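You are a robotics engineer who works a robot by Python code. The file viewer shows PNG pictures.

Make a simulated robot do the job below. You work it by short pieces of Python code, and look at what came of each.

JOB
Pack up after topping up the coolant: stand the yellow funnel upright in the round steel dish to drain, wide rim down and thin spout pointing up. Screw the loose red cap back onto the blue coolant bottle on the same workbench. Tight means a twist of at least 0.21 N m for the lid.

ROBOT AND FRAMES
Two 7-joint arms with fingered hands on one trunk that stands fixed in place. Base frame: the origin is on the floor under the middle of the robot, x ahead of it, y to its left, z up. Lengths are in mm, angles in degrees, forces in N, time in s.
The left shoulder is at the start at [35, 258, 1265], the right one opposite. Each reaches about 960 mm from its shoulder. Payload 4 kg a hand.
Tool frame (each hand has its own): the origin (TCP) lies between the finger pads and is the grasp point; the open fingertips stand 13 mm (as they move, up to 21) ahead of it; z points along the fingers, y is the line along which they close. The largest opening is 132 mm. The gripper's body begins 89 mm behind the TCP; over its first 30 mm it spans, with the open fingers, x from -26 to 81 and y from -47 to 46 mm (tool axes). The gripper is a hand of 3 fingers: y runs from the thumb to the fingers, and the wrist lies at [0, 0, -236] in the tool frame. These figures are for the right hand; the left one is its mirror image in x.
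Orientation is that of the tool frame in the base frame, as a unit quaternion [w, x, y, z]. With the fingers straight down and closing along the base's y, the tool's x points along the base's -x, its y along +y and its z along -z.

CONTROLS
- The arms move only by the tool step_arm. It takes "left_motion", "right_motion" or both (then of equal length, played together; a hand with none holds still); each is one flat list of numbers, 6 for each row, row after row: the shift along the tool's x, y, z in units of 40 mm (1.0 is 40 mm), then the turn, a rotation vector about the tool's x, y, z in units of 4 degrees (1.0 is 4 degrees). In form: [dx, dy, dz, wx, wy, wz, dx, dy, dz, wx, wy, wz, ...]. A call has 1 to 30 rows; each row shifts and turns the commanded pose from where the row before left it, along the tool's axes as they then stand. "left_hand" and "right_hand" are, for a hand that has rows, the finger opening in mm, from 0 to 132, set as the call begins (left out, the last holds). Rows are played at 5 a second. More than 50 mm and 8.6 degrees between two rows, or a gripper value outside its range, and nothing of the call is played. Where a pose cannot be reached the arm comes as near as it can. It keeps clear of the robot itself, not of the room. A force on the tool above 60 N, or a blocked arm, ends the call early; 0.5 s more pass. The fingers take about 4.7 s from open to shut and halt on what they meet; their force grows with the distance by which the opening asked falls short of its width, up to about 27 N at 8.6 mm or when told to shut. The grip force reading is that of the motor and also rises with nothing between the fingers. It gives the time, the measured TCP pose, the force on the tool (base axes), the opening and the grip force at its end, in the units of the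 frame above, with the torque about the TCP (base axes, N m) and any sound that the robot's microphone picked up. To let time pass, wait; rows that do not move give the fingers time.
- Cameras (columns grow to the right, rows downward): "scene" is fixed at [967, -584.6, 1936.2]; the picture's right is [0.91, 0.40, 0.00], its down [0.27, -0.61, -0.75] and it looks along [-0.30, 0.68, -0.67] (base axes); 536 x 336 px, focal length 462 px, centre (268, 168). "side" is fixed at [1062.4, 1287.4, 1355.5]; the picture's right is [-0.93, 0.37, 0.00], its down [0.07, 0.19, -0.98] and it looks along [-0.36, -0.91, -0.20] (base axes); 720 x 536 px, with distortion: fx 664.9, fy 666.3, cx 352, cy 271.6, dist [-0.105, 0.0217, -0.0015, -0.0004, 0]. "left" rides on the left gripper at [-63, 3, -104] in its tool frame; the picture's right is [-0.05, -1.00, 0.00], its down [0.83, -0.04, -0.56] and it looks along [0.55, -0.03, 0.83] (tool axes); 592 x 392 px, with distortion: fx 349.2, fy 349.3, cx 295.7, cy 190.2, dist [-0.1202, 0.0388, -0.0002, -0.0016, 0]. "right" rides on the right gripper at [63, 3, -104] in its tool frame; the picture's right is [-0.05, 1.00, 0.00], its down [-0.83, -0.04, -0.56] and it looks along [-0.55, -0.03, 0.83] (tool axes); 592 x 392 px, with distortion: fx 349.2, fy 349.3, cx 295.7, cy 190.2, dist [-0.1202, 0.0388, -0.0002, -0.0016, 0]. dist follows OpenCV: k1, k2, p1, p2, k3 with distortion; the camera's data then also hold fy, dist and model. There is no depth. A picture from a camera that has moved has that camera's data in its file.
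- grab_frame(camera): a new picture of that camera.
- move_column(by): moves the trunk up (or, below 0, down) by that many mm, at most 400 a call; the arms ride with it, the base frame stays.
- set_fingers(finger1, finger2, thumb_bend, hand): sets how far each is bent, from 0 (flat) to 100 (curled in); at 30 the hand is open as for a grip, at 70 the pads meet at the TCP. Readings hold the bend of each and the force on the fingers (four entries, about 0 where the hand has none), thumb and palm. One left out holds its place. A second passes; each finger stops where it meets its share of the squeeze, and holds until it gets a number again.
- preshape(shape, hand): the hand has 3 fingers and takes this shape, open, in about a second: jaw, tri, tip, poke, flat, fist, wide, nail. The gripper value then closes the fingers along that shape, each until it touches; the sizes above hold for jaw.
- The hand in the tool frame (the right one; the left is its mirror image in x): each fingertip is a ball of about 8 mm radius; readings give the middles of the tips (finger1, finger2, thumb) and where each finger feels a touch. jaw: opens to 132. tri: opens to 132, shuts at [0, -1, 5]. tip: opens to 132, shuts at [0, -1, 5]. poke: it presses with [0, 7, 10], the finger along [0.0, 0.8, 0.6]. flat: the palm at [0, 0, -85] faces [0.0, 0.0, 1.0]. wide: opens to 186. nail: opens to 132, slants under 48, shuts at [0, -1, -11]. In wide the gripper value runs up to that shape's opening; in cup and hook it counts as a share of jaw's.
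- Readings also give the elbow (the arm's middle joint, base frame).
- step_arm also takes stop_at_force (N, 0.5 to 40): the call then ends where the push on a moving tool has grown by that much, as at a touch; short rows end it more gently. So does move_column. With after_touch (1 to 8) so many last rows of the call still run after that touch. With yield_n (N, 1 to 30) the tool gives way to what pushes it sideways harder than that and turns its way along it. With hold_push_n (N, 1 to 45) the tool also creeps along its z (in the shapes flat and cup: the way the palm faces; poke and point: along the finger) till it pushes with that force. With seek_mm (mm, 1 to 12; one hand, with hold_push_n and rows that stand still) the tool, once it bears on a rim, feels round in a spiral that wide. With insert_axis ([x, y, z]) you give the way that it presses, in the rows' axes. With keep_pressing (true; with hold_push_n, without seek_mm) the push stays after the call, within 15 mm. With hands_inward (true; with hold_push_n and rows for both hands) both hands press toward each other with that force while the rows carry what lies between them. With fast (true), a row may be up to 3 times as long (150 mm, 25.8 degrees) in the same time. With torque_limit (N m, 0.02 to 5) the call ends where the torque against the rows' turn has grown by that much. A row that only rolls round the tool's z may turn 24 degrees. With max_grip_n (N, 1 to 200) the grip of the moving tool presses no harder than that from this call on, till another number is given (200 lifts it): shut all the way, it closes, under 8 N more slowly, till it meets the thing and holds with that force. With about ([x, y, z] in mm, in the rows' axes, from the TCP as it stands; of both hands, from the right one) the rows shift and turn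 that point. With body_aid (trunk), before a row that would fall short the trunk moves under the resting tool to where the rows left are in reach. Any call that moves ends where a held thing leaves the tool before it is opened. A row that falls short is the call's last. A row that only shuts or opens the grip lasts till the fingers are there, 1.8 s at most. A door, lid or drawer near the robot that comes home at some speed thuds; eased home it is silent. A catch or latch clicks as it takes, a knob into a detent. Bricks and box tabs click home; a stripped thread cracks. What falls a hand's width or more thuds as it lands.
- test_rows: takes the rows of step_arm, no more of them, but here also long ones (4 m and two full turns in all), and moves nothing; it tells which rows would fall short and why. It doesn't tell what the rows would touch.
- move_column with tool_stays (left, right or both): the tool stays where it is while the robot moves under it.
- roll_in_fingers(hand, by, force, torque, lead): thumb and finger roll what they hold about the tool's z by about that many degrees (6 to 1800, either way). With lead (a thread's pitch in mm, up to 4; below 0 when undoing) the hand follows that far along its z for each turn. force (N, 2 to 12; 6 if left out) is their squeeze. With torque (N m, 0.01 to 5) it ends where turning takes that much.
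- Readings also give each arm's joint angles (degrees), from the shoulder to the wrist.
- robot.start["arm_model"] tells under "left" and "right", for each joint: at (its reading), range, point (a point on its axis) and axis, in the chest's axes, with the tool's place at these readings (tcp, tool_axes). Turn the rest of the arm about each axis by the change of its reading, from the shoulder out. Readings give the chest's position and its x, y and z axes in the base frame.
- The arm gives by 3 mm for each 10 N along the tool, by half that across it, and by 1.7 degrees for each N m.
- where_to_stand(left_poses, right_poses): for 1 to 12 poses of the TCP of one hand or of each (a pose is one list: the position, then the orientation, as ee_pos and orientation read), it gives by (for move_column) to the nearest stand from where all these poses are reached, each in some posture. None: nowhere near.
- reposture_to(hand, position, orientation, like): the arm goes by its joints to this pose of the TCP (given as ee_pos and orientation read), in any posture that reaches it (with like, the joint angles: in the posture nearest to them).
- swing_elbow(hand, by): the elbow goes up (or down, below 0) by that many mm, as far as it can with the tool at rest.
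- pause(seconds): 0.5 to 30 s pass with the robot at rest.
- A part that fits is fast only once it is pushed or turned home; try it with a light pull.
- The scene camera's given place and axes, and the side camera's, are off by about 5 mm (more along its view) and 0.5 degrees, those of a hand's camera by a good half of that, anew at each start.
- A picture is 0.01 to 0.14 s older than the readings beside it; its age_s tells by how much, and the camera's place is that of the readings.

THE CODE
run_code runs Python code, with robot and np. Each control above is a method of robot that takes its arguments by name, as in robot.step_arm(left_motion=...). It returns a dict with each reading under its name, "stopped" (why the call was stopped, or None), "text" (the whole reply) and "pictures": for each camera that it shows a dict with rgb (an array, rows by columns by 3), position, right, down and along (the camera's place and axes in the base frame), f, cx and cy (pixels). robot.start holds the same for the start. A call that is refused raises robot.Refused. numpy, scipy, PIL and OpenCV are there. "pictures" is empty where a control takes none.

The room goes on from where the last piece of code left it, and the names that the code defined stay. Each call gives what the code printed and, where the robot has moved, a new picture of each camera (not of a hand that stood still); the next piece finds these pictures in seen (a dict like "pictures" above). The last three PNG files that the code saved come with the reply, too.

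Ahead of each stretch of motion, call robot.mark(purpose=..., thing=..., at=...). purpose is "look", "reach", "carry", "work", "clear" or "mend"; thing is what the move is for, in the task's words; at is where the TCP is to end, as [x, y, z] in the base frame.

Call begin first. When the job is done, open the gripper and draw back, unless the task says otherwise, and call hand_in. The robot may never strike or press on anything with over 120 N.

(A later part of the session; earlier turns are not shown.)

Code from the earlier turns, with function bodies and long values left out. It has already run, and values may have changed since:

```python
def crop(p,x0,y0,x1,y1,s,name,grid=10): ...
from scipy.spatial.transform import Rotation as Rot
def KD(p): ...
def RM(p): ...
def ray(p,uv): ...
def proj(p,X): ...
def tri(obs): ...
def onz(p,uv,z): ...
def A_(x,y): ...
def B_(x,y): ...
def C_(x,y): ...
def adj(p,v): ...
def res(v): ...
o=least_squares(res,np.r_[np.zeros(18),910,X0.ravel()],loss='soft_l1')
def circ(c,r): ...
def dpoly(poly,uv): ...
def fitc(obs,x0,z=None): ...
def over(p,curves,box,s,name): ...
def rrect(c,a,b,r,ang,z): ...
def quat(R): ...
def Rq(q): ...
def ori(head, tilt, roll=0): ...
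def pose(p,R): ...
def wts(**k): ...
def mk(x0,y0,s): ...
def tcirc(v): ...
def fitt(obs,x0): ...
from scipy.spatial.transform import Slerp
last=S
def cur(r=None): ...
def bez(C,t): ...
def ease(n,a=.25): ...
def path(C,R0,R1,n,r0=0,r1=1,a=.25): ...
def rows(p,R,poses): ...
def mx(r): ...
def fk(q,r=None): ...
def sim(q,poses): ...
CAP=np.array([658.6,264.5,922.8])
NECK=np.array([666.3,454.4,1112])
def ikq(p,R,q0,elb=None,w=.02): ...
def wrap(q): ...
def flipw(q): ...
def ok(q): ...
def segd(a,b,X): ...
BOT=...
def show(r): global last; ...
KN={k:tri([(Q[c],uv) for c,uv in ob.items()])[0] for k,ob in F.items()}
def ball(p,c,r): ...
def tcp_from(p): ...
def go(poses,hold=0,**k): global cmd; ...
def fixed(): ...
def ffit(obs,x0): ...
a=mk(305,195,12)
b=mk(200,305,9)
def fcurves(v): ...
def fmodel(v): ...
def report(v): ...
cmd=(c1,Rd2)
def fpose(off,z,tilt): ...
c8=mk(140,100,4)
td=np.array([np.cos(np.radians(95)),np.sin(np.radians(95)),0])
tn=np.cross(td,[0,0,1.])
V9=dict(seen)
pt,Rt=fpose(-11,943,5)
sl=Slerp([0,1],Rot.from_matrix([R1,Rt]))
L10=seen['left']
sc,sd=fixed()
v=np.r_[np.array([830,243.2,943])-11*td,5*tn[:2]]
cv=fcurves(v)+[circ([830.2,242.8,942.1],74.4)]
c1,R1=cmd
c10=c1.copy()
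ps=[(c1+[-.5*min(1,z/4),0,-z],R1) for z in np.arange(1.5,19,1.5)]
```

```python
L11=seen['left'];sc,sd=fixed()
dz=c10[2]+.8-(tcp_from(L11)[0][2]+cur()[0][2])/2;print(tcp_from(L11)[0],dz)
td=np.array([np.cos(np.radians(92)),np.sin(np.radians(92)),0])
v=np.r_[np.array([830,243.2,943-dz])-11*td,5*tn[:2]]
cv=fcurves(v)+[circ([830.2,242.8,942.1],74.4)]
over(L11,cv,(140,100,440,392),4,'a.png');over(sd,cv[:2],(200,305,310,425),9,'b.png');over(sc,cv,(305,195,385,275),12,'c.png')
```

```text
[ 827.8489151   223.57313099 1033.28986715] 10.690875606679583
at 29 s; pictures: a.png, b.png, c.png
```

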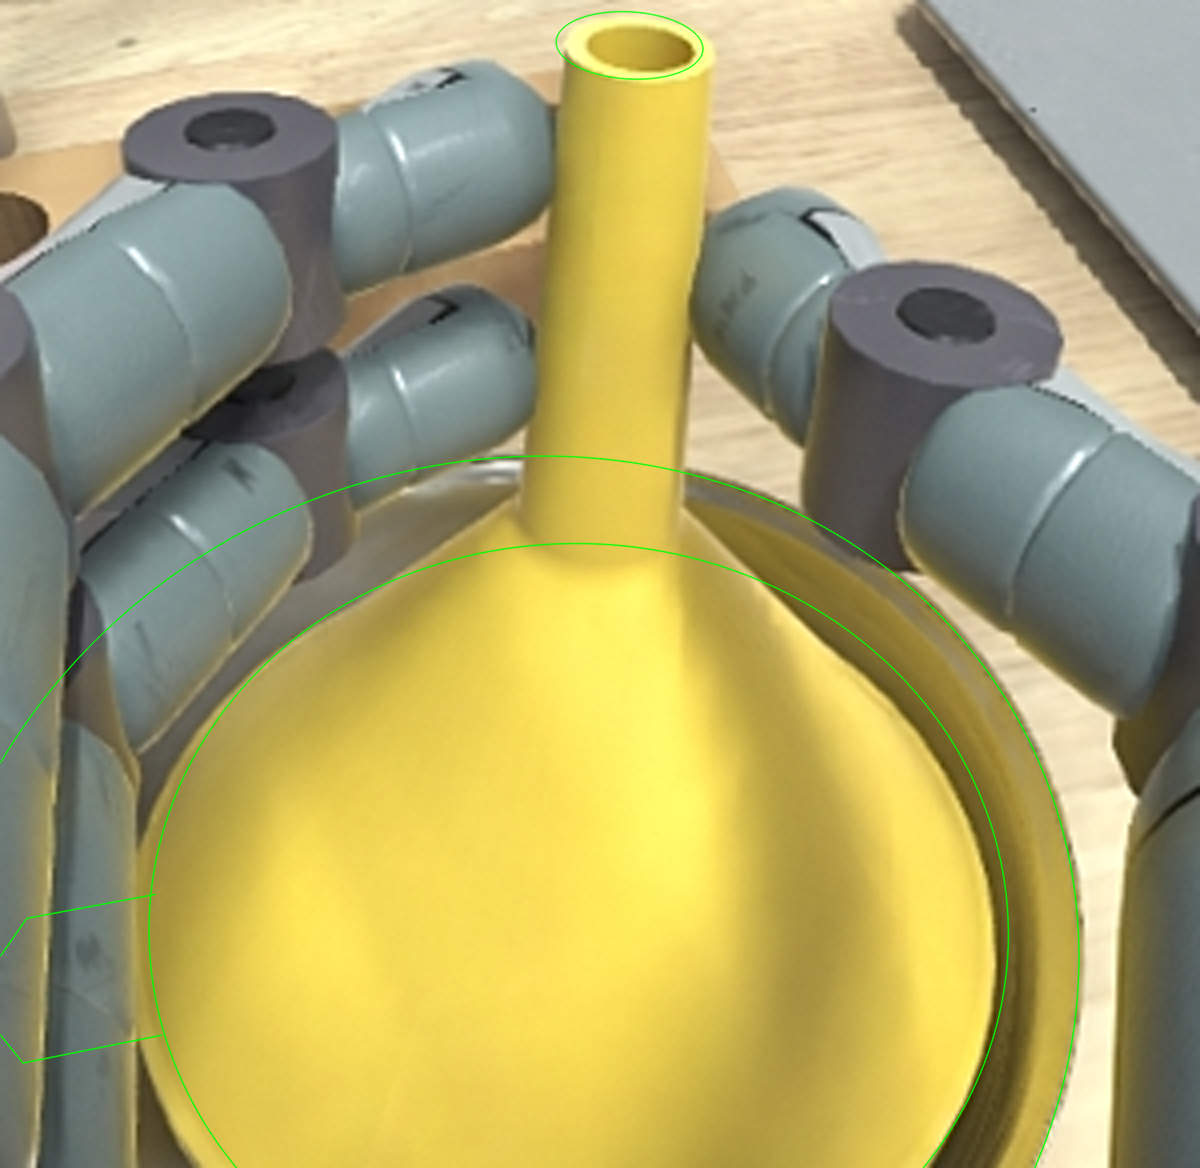

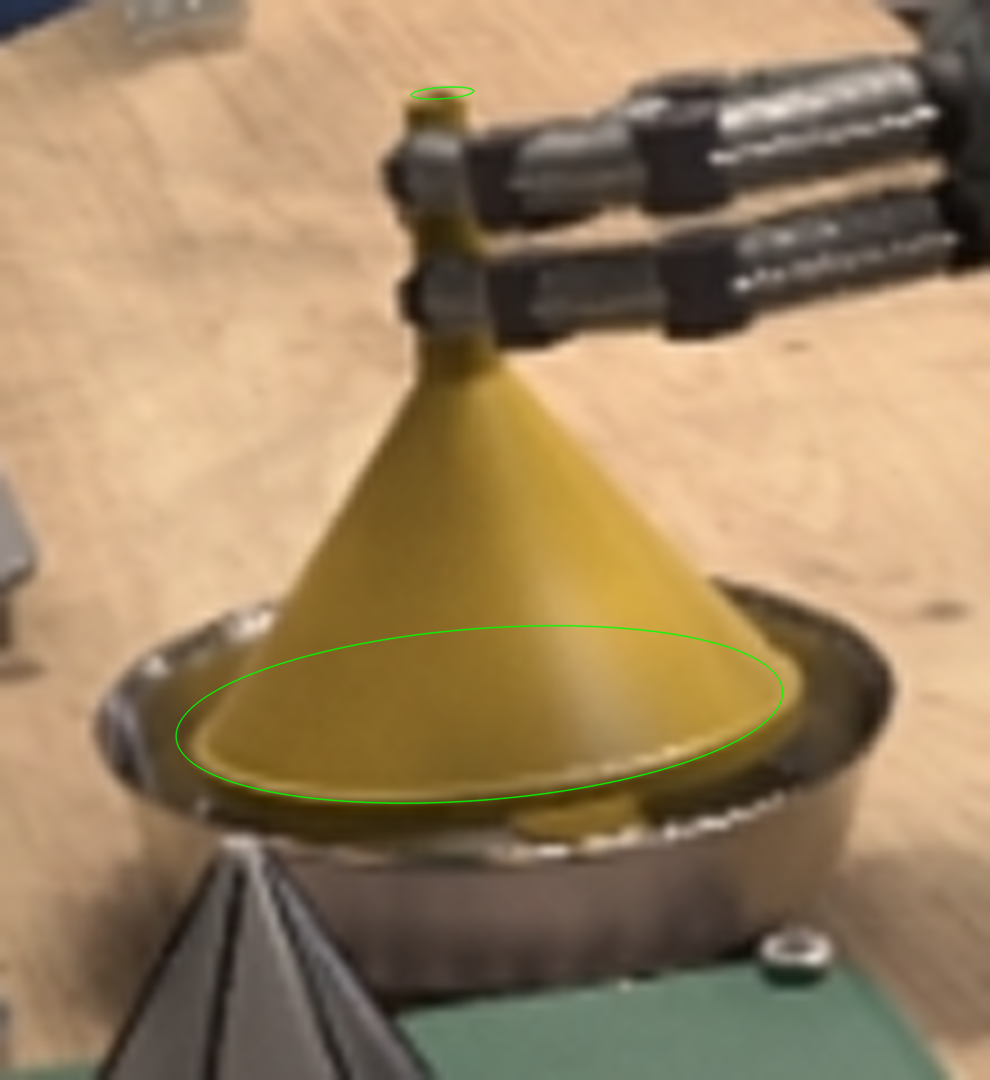

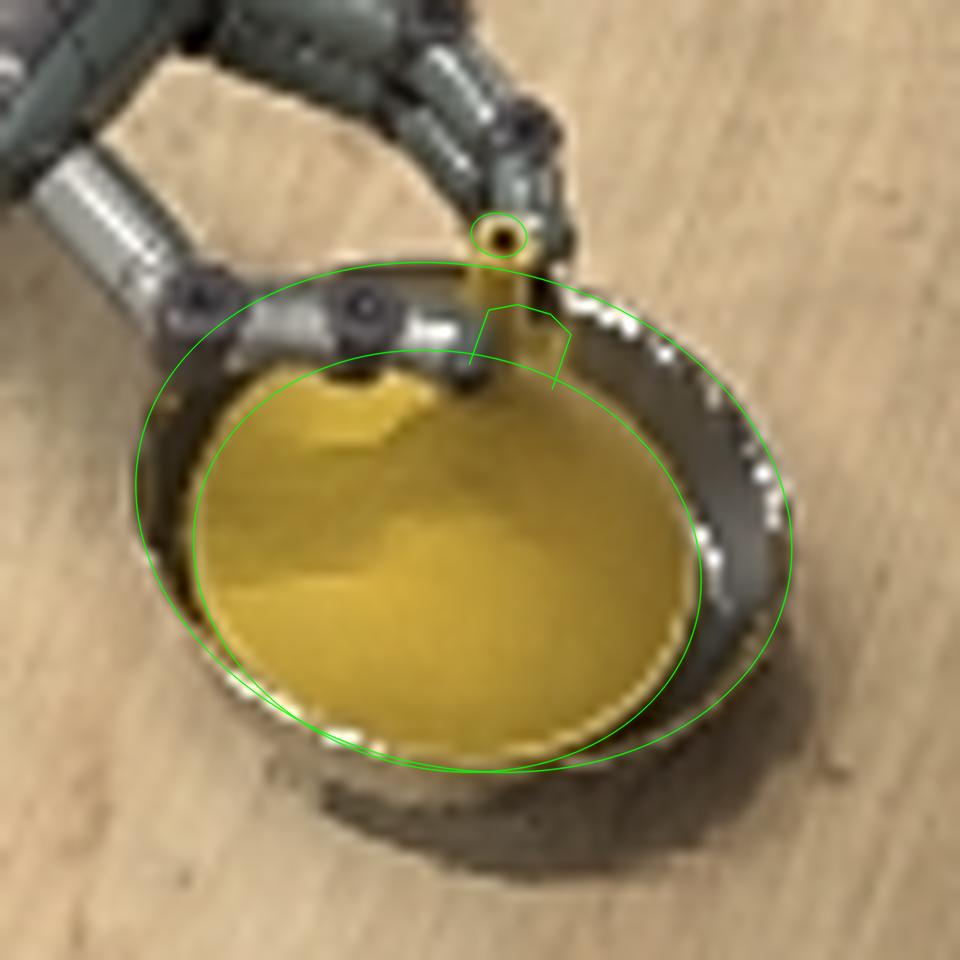

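```python
v11=ffit([(sd,[b(*q) for q in [(191,745),(260,782),(400,798),(550,785),(700,747),(802,685)]],b(437,101),0),
(sc,[a(*q) for q in [(181,540),(696,580),(470,769),(240,672),(630,712),(640,435),(250,377)]],a(502,239),0),
(L11,[c8(*q) for q in [(996,960),(945,1150),(134,930),(190,1150),(240,680),(880,690)]],c8(640,48),1)],[828,235,933,7,1])
report(v11)
v10=ffit([(adj(V9['side'],o.x[6:12]),[b(*q) for q in [(171,685),(260,733),(400,748),(550,735),(700,695),(782,640)]],b(438,46),0),
(adj(V9['scene'],o.x[0:6]),[a(*q) for q in [(193,515),(716,560),(480,748),(250,660),(640,695),(650,402)]],a(508,202),0),
(L10,[c8(*q) for q in [(1019,920),(945,1150),(168,910),(245,1150),(260,660),(880,640)]],c8(631,56),1)],[831,232,943,5,0])
report(v10)
crop(sd,245,380,290,410,22,'b.png',5)
```

```text
[827.8 234.1 932.6   6.5   1.5  -0.3  -0.4   0.5] 1.5
tilt 6.7 top [ 831.2  220.  1056.1] low 925.9
tab [825.2 311.6 941.5] 68.5
opp [829.8 177.2 926.1] 66.0
[831.7 230.9 943.    4.1  -0.7   0.7  -1.4   0.5] 2.5
tilt 4.2 top [ 830.2  222.  1066.9] low 938.8
tab [829.  308.6 948.5] 65.4
opp [833.8 173.8 938.9] 69.5
at 29 s; pictures: b.png
```

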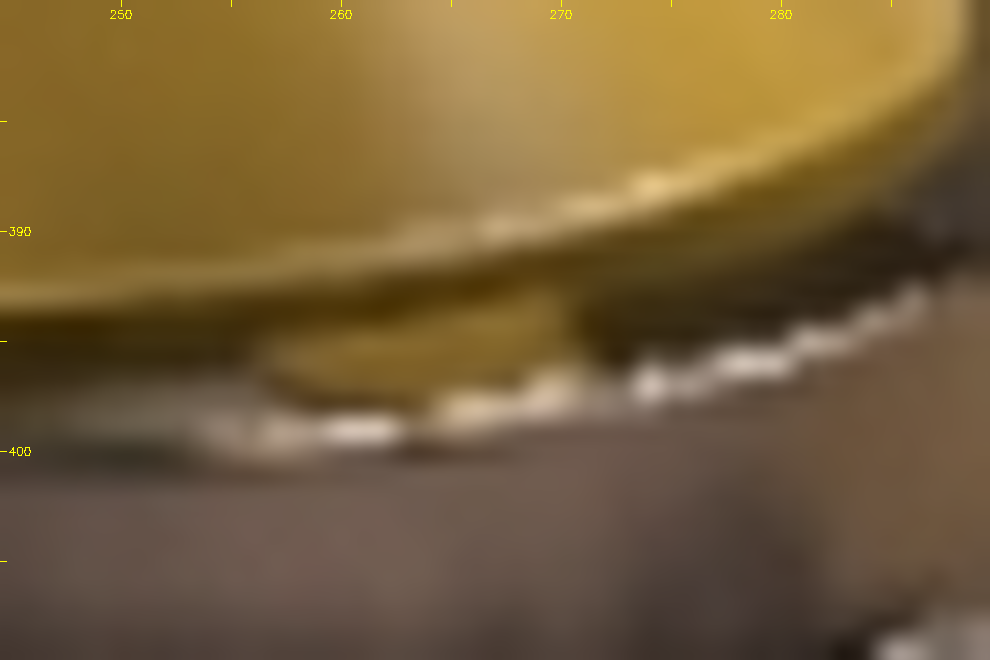

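```python
cmd=(np.array([828.3,224.0,1032.7]),R1)
robot.mark(purpose='clear',thing='yellow funnel',at=(cmd[0]-40*R1[:,2]).tolist())
r=go([],hold=2,left_hand=30)
```

```text
(2, np.float64(0.0), np.float64(0.0))
t 30.7
stopped None
left_ee_pos [829.0, 223.6, 1032.3]
left_orientation [0.657, 0.118, 0.743, -0.047]
left_force [0.5, 0.4, 0.4]
left_wrist_torque [0.02, -0.02, 0.0]
left_width 29.5
left_finger_force 0.0
left_finger forces [0.0, 0.0, 0.0, 0.1, 0.0, 0.0]
left_fingertips [[-11.5, 22.5, 5.0], [11.6, 22.7, 4.7], [-0.2, -24.5, 4.5]]
left_joint angles [40.1, 26.2, -39.7, 75.7, -14.1, -16.2, 140.2]
left_elbow [237.4, 388.5, 1022.2]
chest position [-0.8, 1.0, 1265.9]
left_mean force [0.09, 0.1, 0.49]
right_mean force [-0.1, 0.11, -0.06]
left joints allow a turn about the tool's z of [360.0, -120.0]
err [ 0.7 -0.4 -0.4] [ 0.15 -0.05  0.3 ]
at 31 s; pictures: scene, left, side
```

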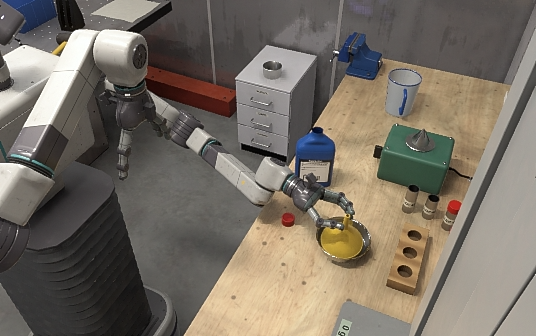

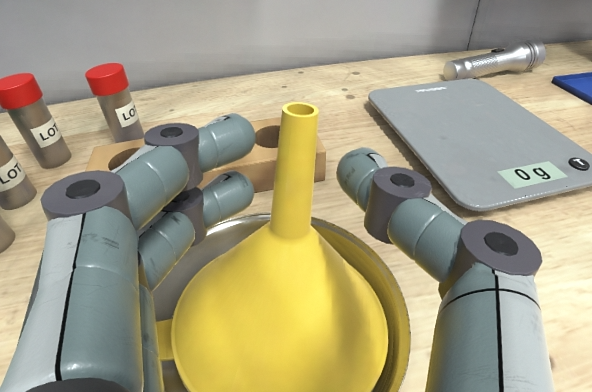

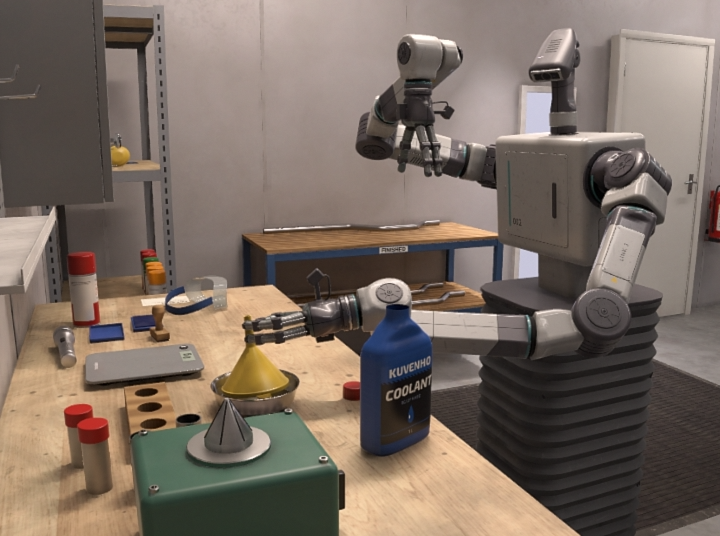

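```python
L12=seen['left'];sc,sd=fixed();V12=dict(seen)
cv=fcurves(v11)+[circ([830.2,242.8,942.1],74.4)]
over(L12,cv,(140,100,440,392),3,'a.png');over(sd,cv[:2],(200,305,310,425),9,'b.png');over(sc,cv,(305,195,385,275),12,'c.png')
```

```text
at 31 s; pictures: a.png, b.png, c.png
```

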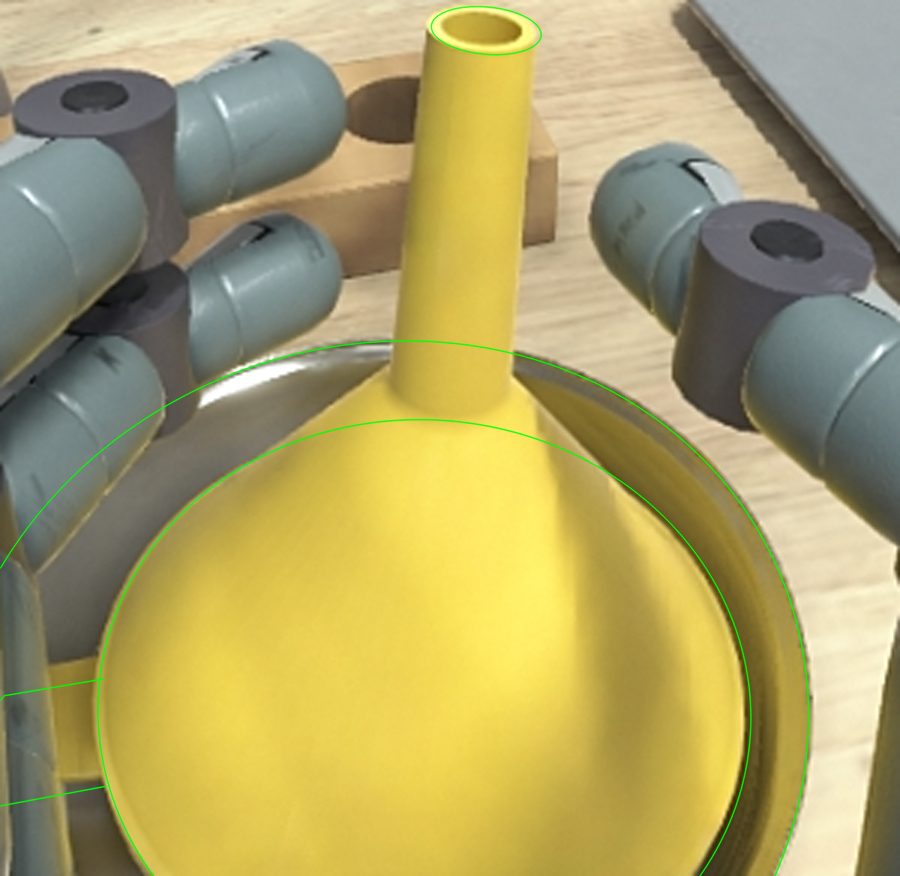

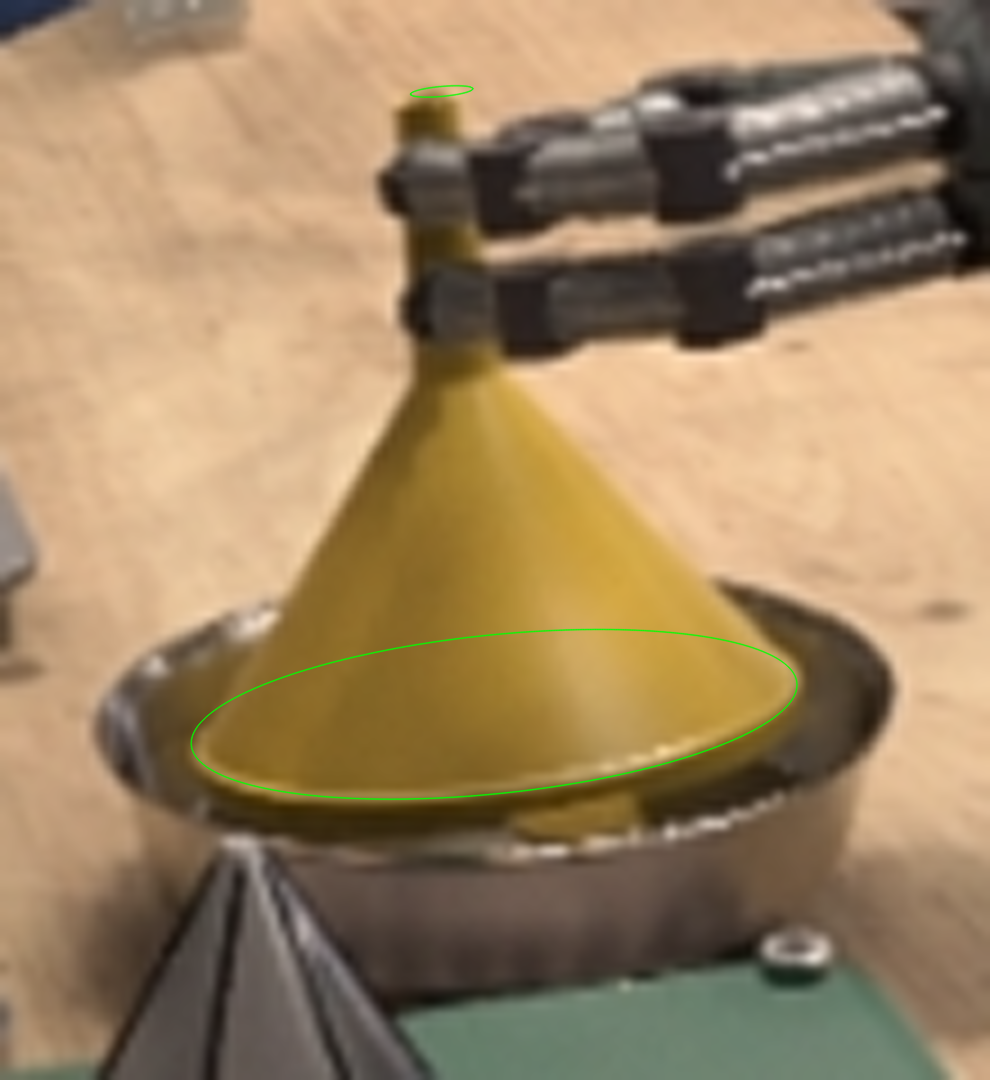

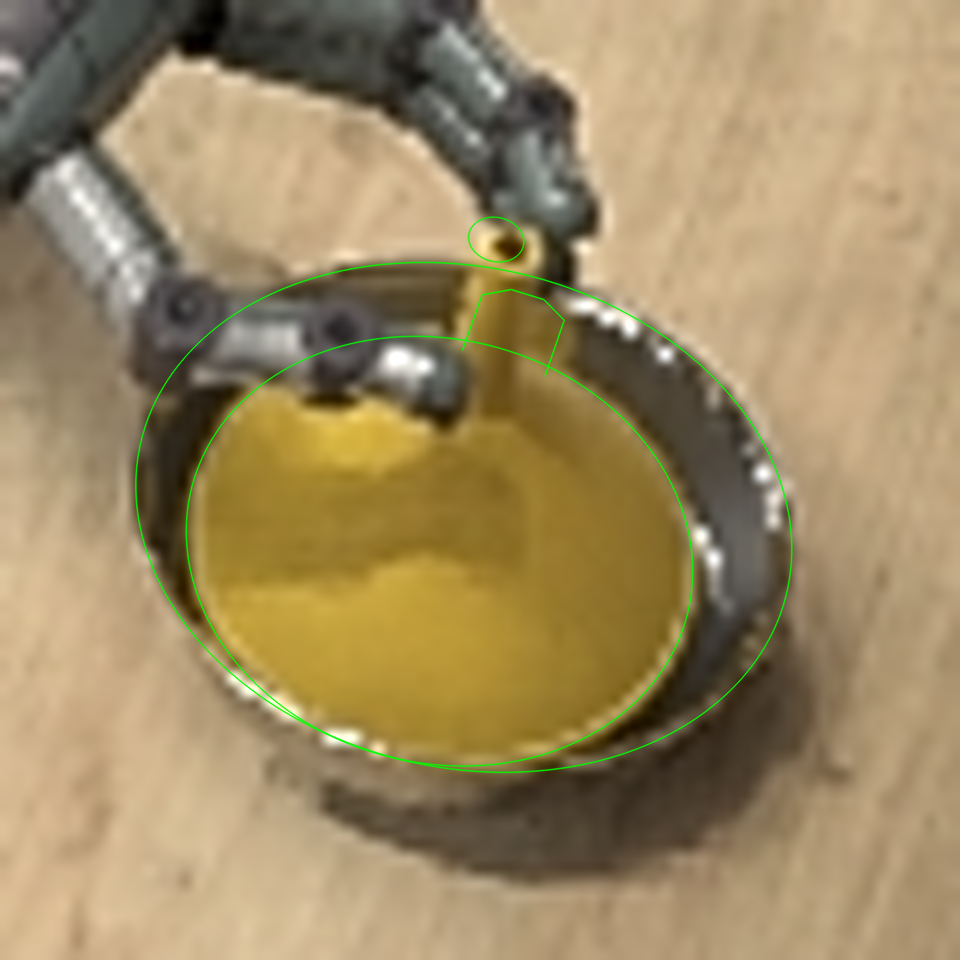

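```python
c1,R1=cmd
Rc=ori(45,0);CG=np.array([CAP[0],CAP[1],918.5]);pre=CG+[0,0,38]
robot.mark(purpose='reach',thing='red cap',at=CG.tolist())
ps=path([c1,c1-85*R1[:,2],pre+[5,0,70],pre],R1,Rc,19,.08,.95,a=.2)
tx=robot.test_rows(left_motion=rows(*cmd,ps+[(CG,Rc),(CG+[0,0,150],Rc),(CG+[0,80,240],Rc),(NECK+[0,0,35],Rc),(NECK,Rc),(NECK,ori(-110,0)),(NECK,ori(-270,0))]))['text'];print(tx)
print(mx(rows(*cmd,ps)),min(np.linalg.norm((p-236*R[:,2])-BOT,axis=1).min() for p,R in ps))
if tx.startswith('every'): r=go(ps,left_hand=58)
```

```text
every row is in reach
left fingertips at the last pose, as now bent (base frame): [[643.0, 466.0, 1109.0], [642.0, 442.0, 1109.0], [689.0, 454.0, 1110.0]]
(19, np.float64(14.0), np.float64(7.6)) 137.26460249167667
(19, np.float64(14.0), np.float64(7.6))
t 34.8
stopped None
left_ee_pos [658.0, 264.6, 956.2]
left_orientation [0.0, -0.383, 0.924, 0.003]
left_force [0.6, 1.0, 0.5]
left_wrist_torque [0.01, 0.02, 0.01]
left_width 57.6
left_finger_force 0.0
left_finger forces [0.1, 0.0, 0.0, 0.1, 0.0, 0.0]
left_fingertips [[-11.8, 37.0, 5.0], [12.5, 37.0, 4.9], [0.2, -38.5, 4.7]]
left_joint angles [54.3, 19.0, -33.2, 77.5, 39.8, -112.6, 163.0]
left_elbow [304.9, 353.7, 1073.6]
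chest position [-0.7, 0.8, 1266.7]
left joints allow a turn about the tool's z of [350.0, -10.0]
err [-0.6  0.1 -0.3] [0.32 0.13 0.03]
at 35 s; pictures: scene, left, side
```

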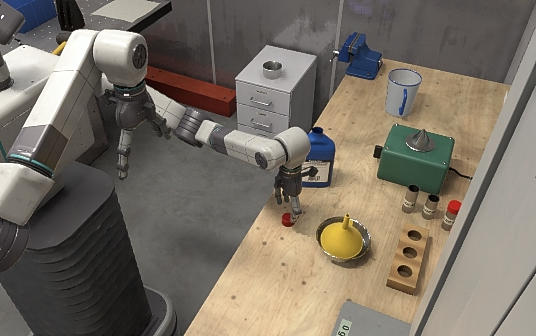

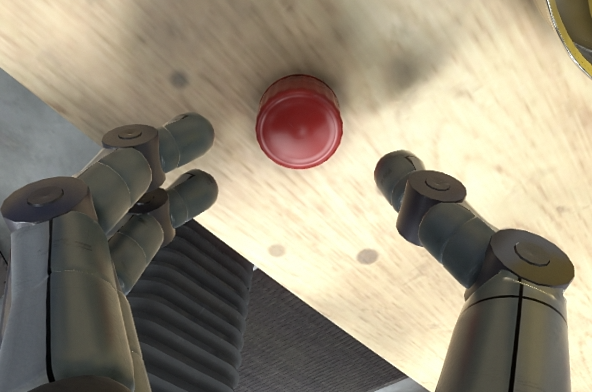

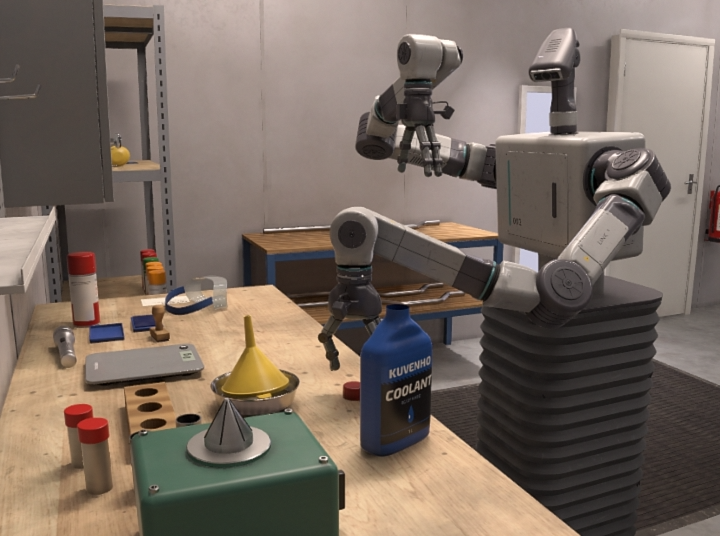

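```python
L13=seen['left'];sc,sd=fixed();V13=dict(seen)
pc_,Rc_=tcp_from(L13);print(pc_)
cv=[circ(CAP,18.8),circ([*CAP[:2],901.5],18.8),circ(KN['k1'],5),circ(KN['k6'],5)]
tips=np.array(last['left_fingertips'])@Rc_.T+pc_
over(L13,cv+[ball(L13,t_,8) for t_ in tips],(150,50,440,280),4,'a.png')
tips=np.array(last['left_fingertips'])@cmd[1].T+cmd[0]
over(sd,cv+fcurves(v11)[:2]+[ball(sd,t_,8) for t_ in tips],(200,305,380,425),7,'b.png');over(sc,cv+fcurves(v11)[:2]+[ball(sc,t_,8) for t_ in tips],(265,185,385,275),10,'c.png')
```

```text
[657.33984936 264.53673729 957.17390708]
at 35 s; pictures: a.png, b.png, c.png
```

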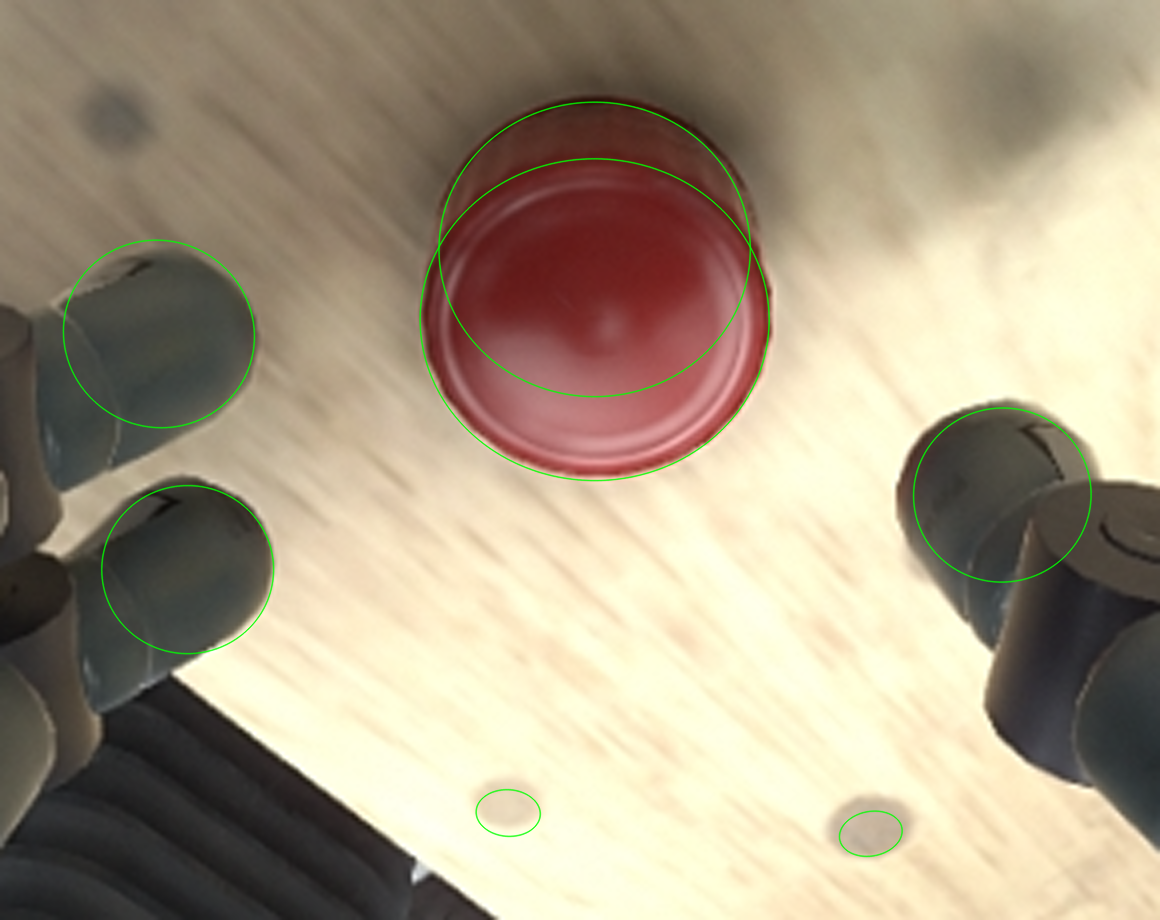

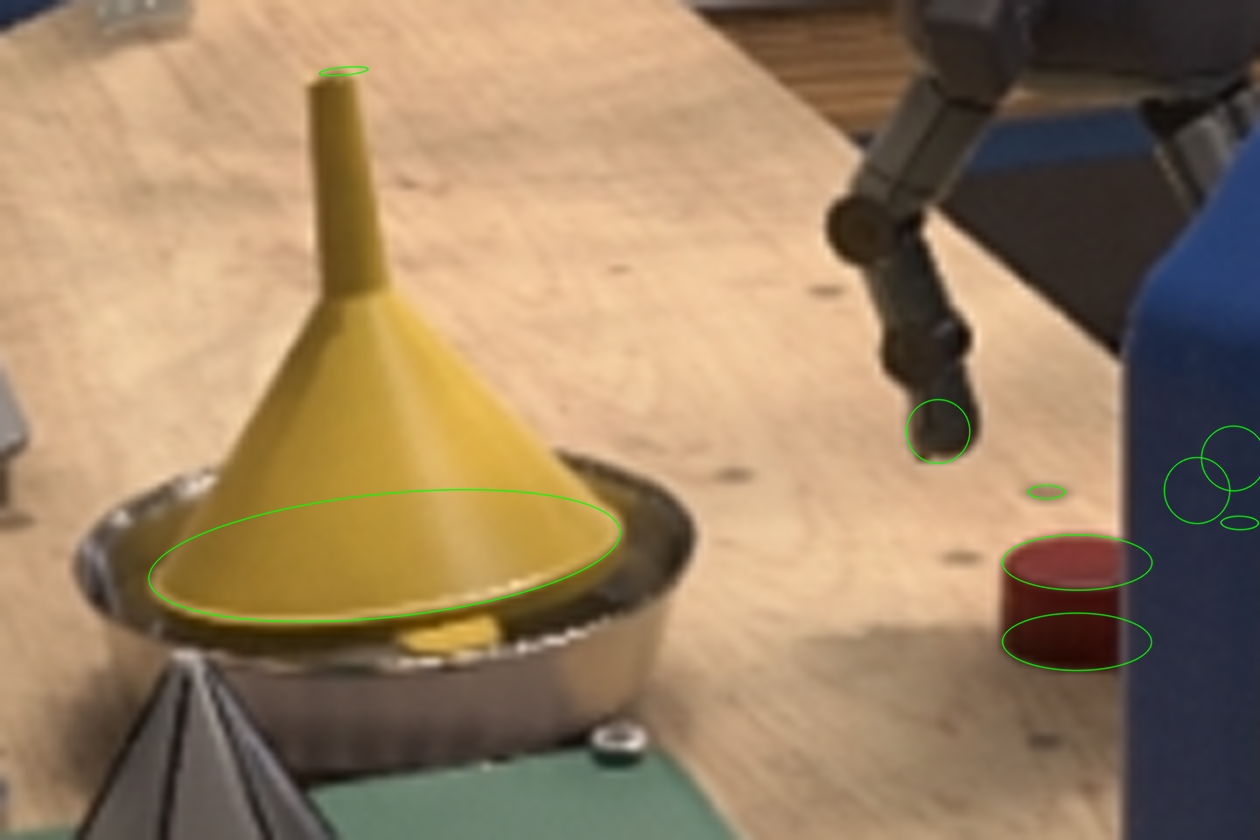

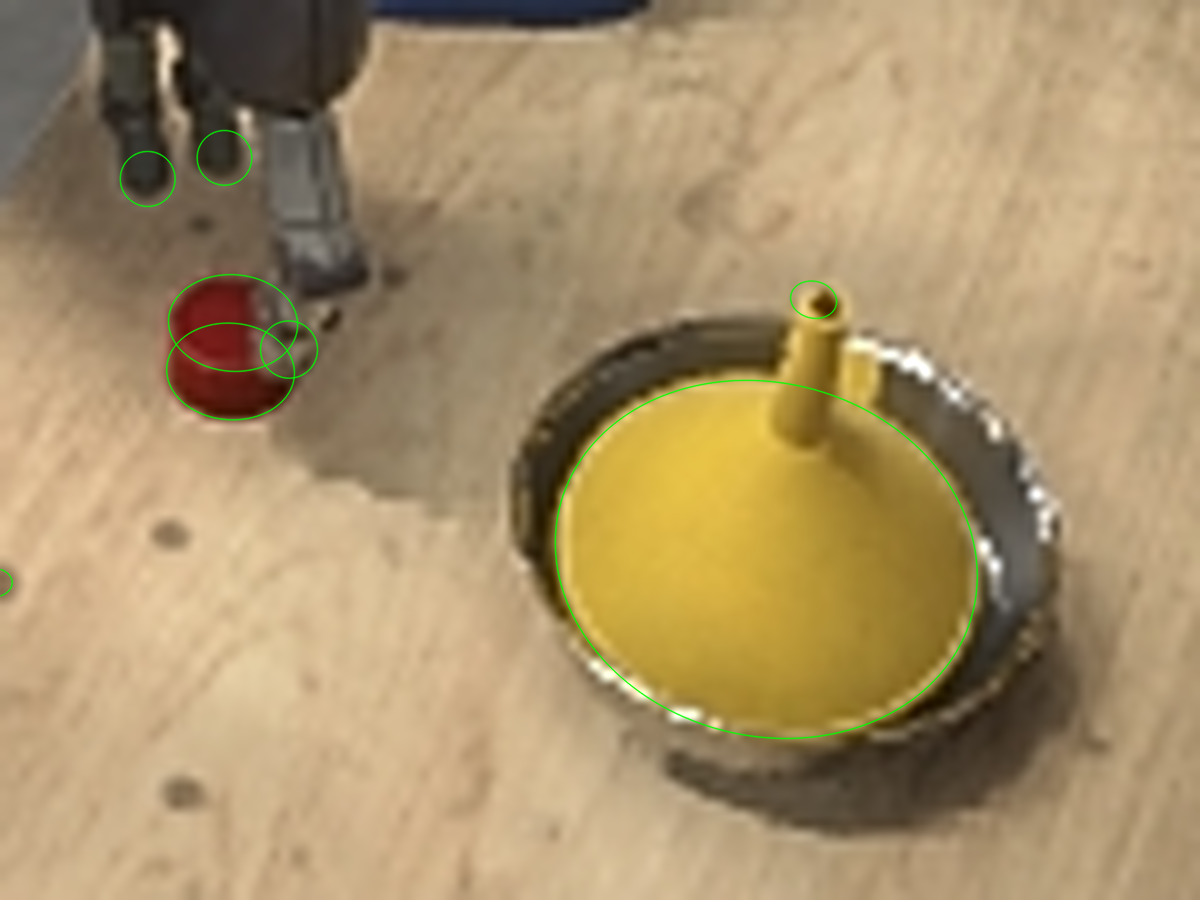

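```python
c1=cmd[0];CG=c1+[1.6,-.4,-38]
r=go(path([c1,CG],Rc,Rc,5,a=.4),left_hand=48)
r=go([],hold=2,left_hand=0,max_grip_n=24)
```

```text
(5, np.float64(12.7), np.float64(0.0))
t 36.3
stopped None
left_ee_pos [660.1, 263.4, 919.4]
left_orientation [0.0, -0.383, 0.924, 0.003]
left_force [0.2, -0.7, -0.1]
left_wrist_torque [-0.02, -0.02, 0.0]
left_width 48.6
left_finger_force 0.1
left_finger forces [0.0, 0.0, 0.1, 0.1, 0.1, 0.0]
left_fingertips [[-12.7, 31.6, 5.4], [11.4, 32.2, 5.1], [0.6, -32.0, 3.7]]
left_joint angles [52.1, 18.6, -34.0, 75.1, 38.2, -108.4, 162.0]
left_elbow [294.9, 349.4, 1062.4]
chest position [-0.7, 0.7, 1266.7]
left joints allow a turn about the tool's z of [350.0, -40.0]
err [-0.1 -0.7  0.9] [0.32 0.13 0.03]
(2, np.float64(0.0), np.float64(0.0))
t 37.9
stopped None
left_ee_pos [660.1, 263.6, 919.5]
left_orientation [0.0, -0.383, 0.924, 0.003]
left_force [-0.3, -0.4, -0.3]
left_wrist_torque [0.02, -0.03, 0.01]
left_width 31.4
left_finger_force 17.7
left_finger forces [8.5, 7.9, 0.1, 0.0, 16.0, 0.1]
left_fingertips [[-12.0, 23.6, 4.9], [12.1, 24.7, 5.0], [-0.6, -22.8, 4.1]]
left_joint angles [52.1, 18.6, -34.0, 75.2, 38.2, -108.4, 162.0]
left_elbow [294.9, 349.4, 1062.4]
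chest position [-0.8, 0.8, 1266.7]
left_mean force [-0.14, 0.18, 0.35]
left_touch [[-9.9, 19.2, 5.1], [8.2, 18.7, 5.3], [0.3, -17.0, 4.2]]
right_mean force [0.0, 0.12, -0.13]
left joints allow a turn about the tool's z of [350.0, -40.0]
err [-0.1 -0.5  1. ] [0.32 0.13 0.03]
at 38 s; pictures: scene, left, side
```

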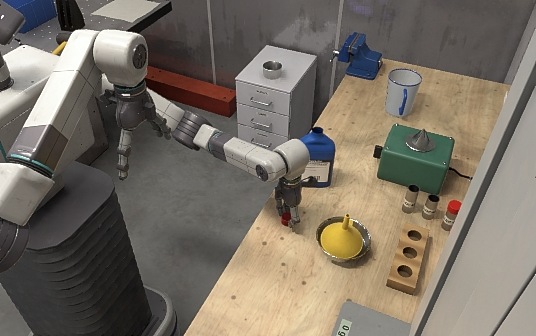

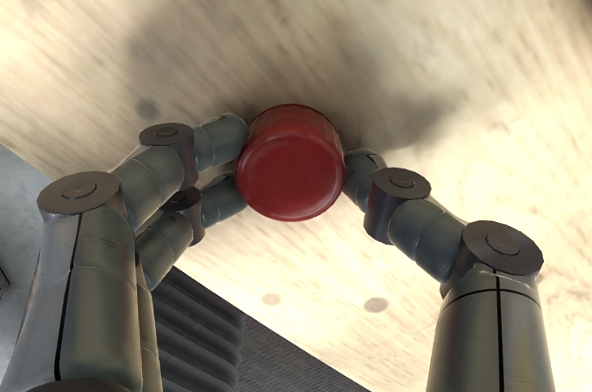

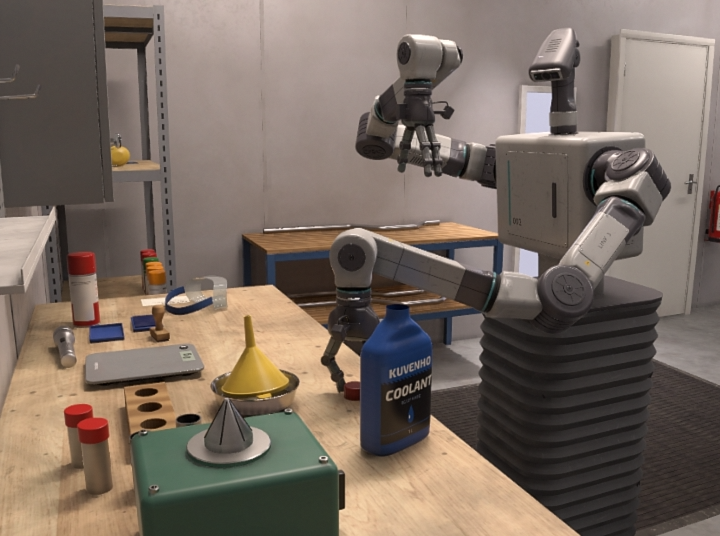

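```python
L14=seen['left'];V14=dict(seen)
CT=np.array([-.3,2.0,0]);c1=cmd[0]
Rn=ori(52,0)
NT=NECK+[0,0,17.5]-Rn@CT;up=NT+[0,0,16]
robot.mark(purpose='carry',thing='red cap',at=(NT-[0,0,8]).tolist())
ps=path([c1,c1+[0,0,170],up+[-3,-110,50],up+[0,0,35],up],Rc,Rn,18,.3,1)
HP2=np.array([[x,y,z] for x in(-22,22) for y,z in[(-32,18),(32,18),(-72,-45),(72,-45),(-47,-90),(47,-90)]]+[[-85,0,-95]],float)
print([round(np.linalg.norm((HP2@R.T+p)[:,None]-BOT[None],axis=2).min()) for p,R in ps])
tx=robot.test_rows(left_motion=rows(*cmd,ps+[(NECK,Rn),(NECK,ori(-110,0)),(NECK,ori(-270,0))]))['text'];print(tx)
if tx.startswith('every'): r=go(ps)
```

```text
[82, 82, 81, 79, 76, 71, 72, 80, 74, 64, 59, 43, 36, 38, 35, 31, 27, 25]
every row is in reach
left fingertips at the last pose, as now bent (base frame): [[641.0, 466.0, 1109.0], [642.0, 442.0, 1108.0], [689.0, 454.0, 1109.0]]
(18, np.float64(27.1), np.float64(0.7))
t 41.8
stopped None
left_ee_pos [665.9, 451.6, 1146.9]
left_orientation [0.0, -0.437, 0.899, 0.001]
left_force [-0.7, 0.2, 0.1]
left_wrist_torque [0.03, 0.0, 0.01]
left_width 31.3
left_finger_force 18.5
left_finger forces [9.5, 8.5, 0.1, 0.1, 17.6, 0.0]
left_fingertips [[-12.0, 23.6, 4.9], [12.1, 24.7, 5.0], [-0.6, -22.8, 4.1]]
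left_joint angles [89.0, 43.6, -60.7, 66.4, 75.2, -111.6, 160.8]
left_elbow [301.0, 473.4, 1254.9]
chest position [0.2, 2.4, 1266.6]
left_touch [[-9.3, 18.7, 5.4], [8.9, 18.9, 5.0], [0.8, -17.3, 4.0]]
left joints allow a turn about the tool's z of [330.0, -10.0]
err [-1.8 -1.3  1.4] [ 0.1   0.05 -0.15]
at 42 s; pictures: scene, left, side
```

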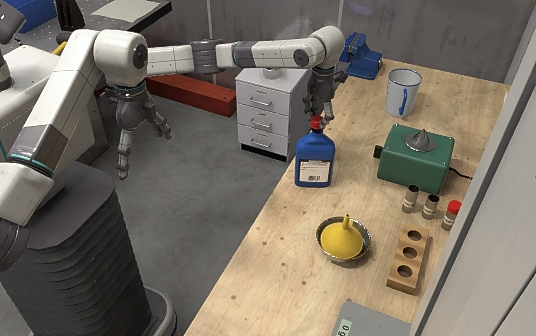

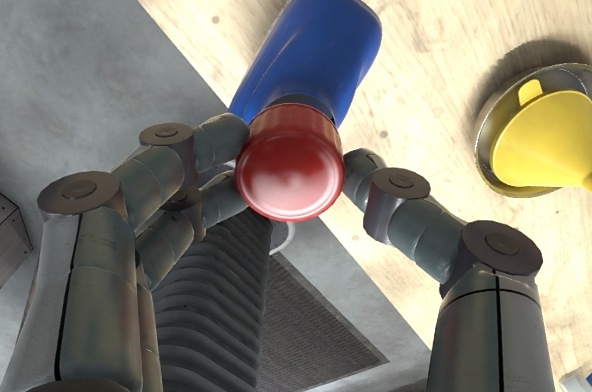

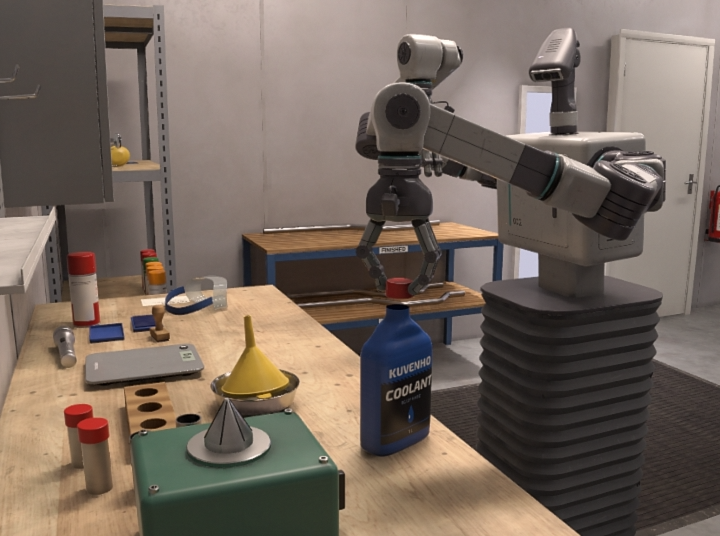

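```python
def avg(cam,n=6):
    ims=[robot.grab_frame(camera=cam)['pictures'][cam] for i in range(n)]
    p=dict(ims[0]);p['rgb']=np.mean([i['rgb'] for i in ims],0).round().astype(np.uint8);return p
L15=avg('left');sc=adj(avg('scene'),o.x[0:6]);sd=adj(avg('side'),o.x[6:12])
print(tcp_from(L15)[0])
def bright(p,g=.65):
    q=dict(p);q['rgb']=(255*(p['rgb']/255.)**g).astype(np.uint8);return q
crop(bright(L15),215,75,365,230,7,'a.png');crop(bright(sd),370,268,430,330,16,'b.png',5);crop(bright(sc),298,105,338,143,24,'c.png',5)
```

```text
[ 665.70088298  451.63767711 1146.44726186]
at 42 s; pictures: a.png, b.png, c.png
```

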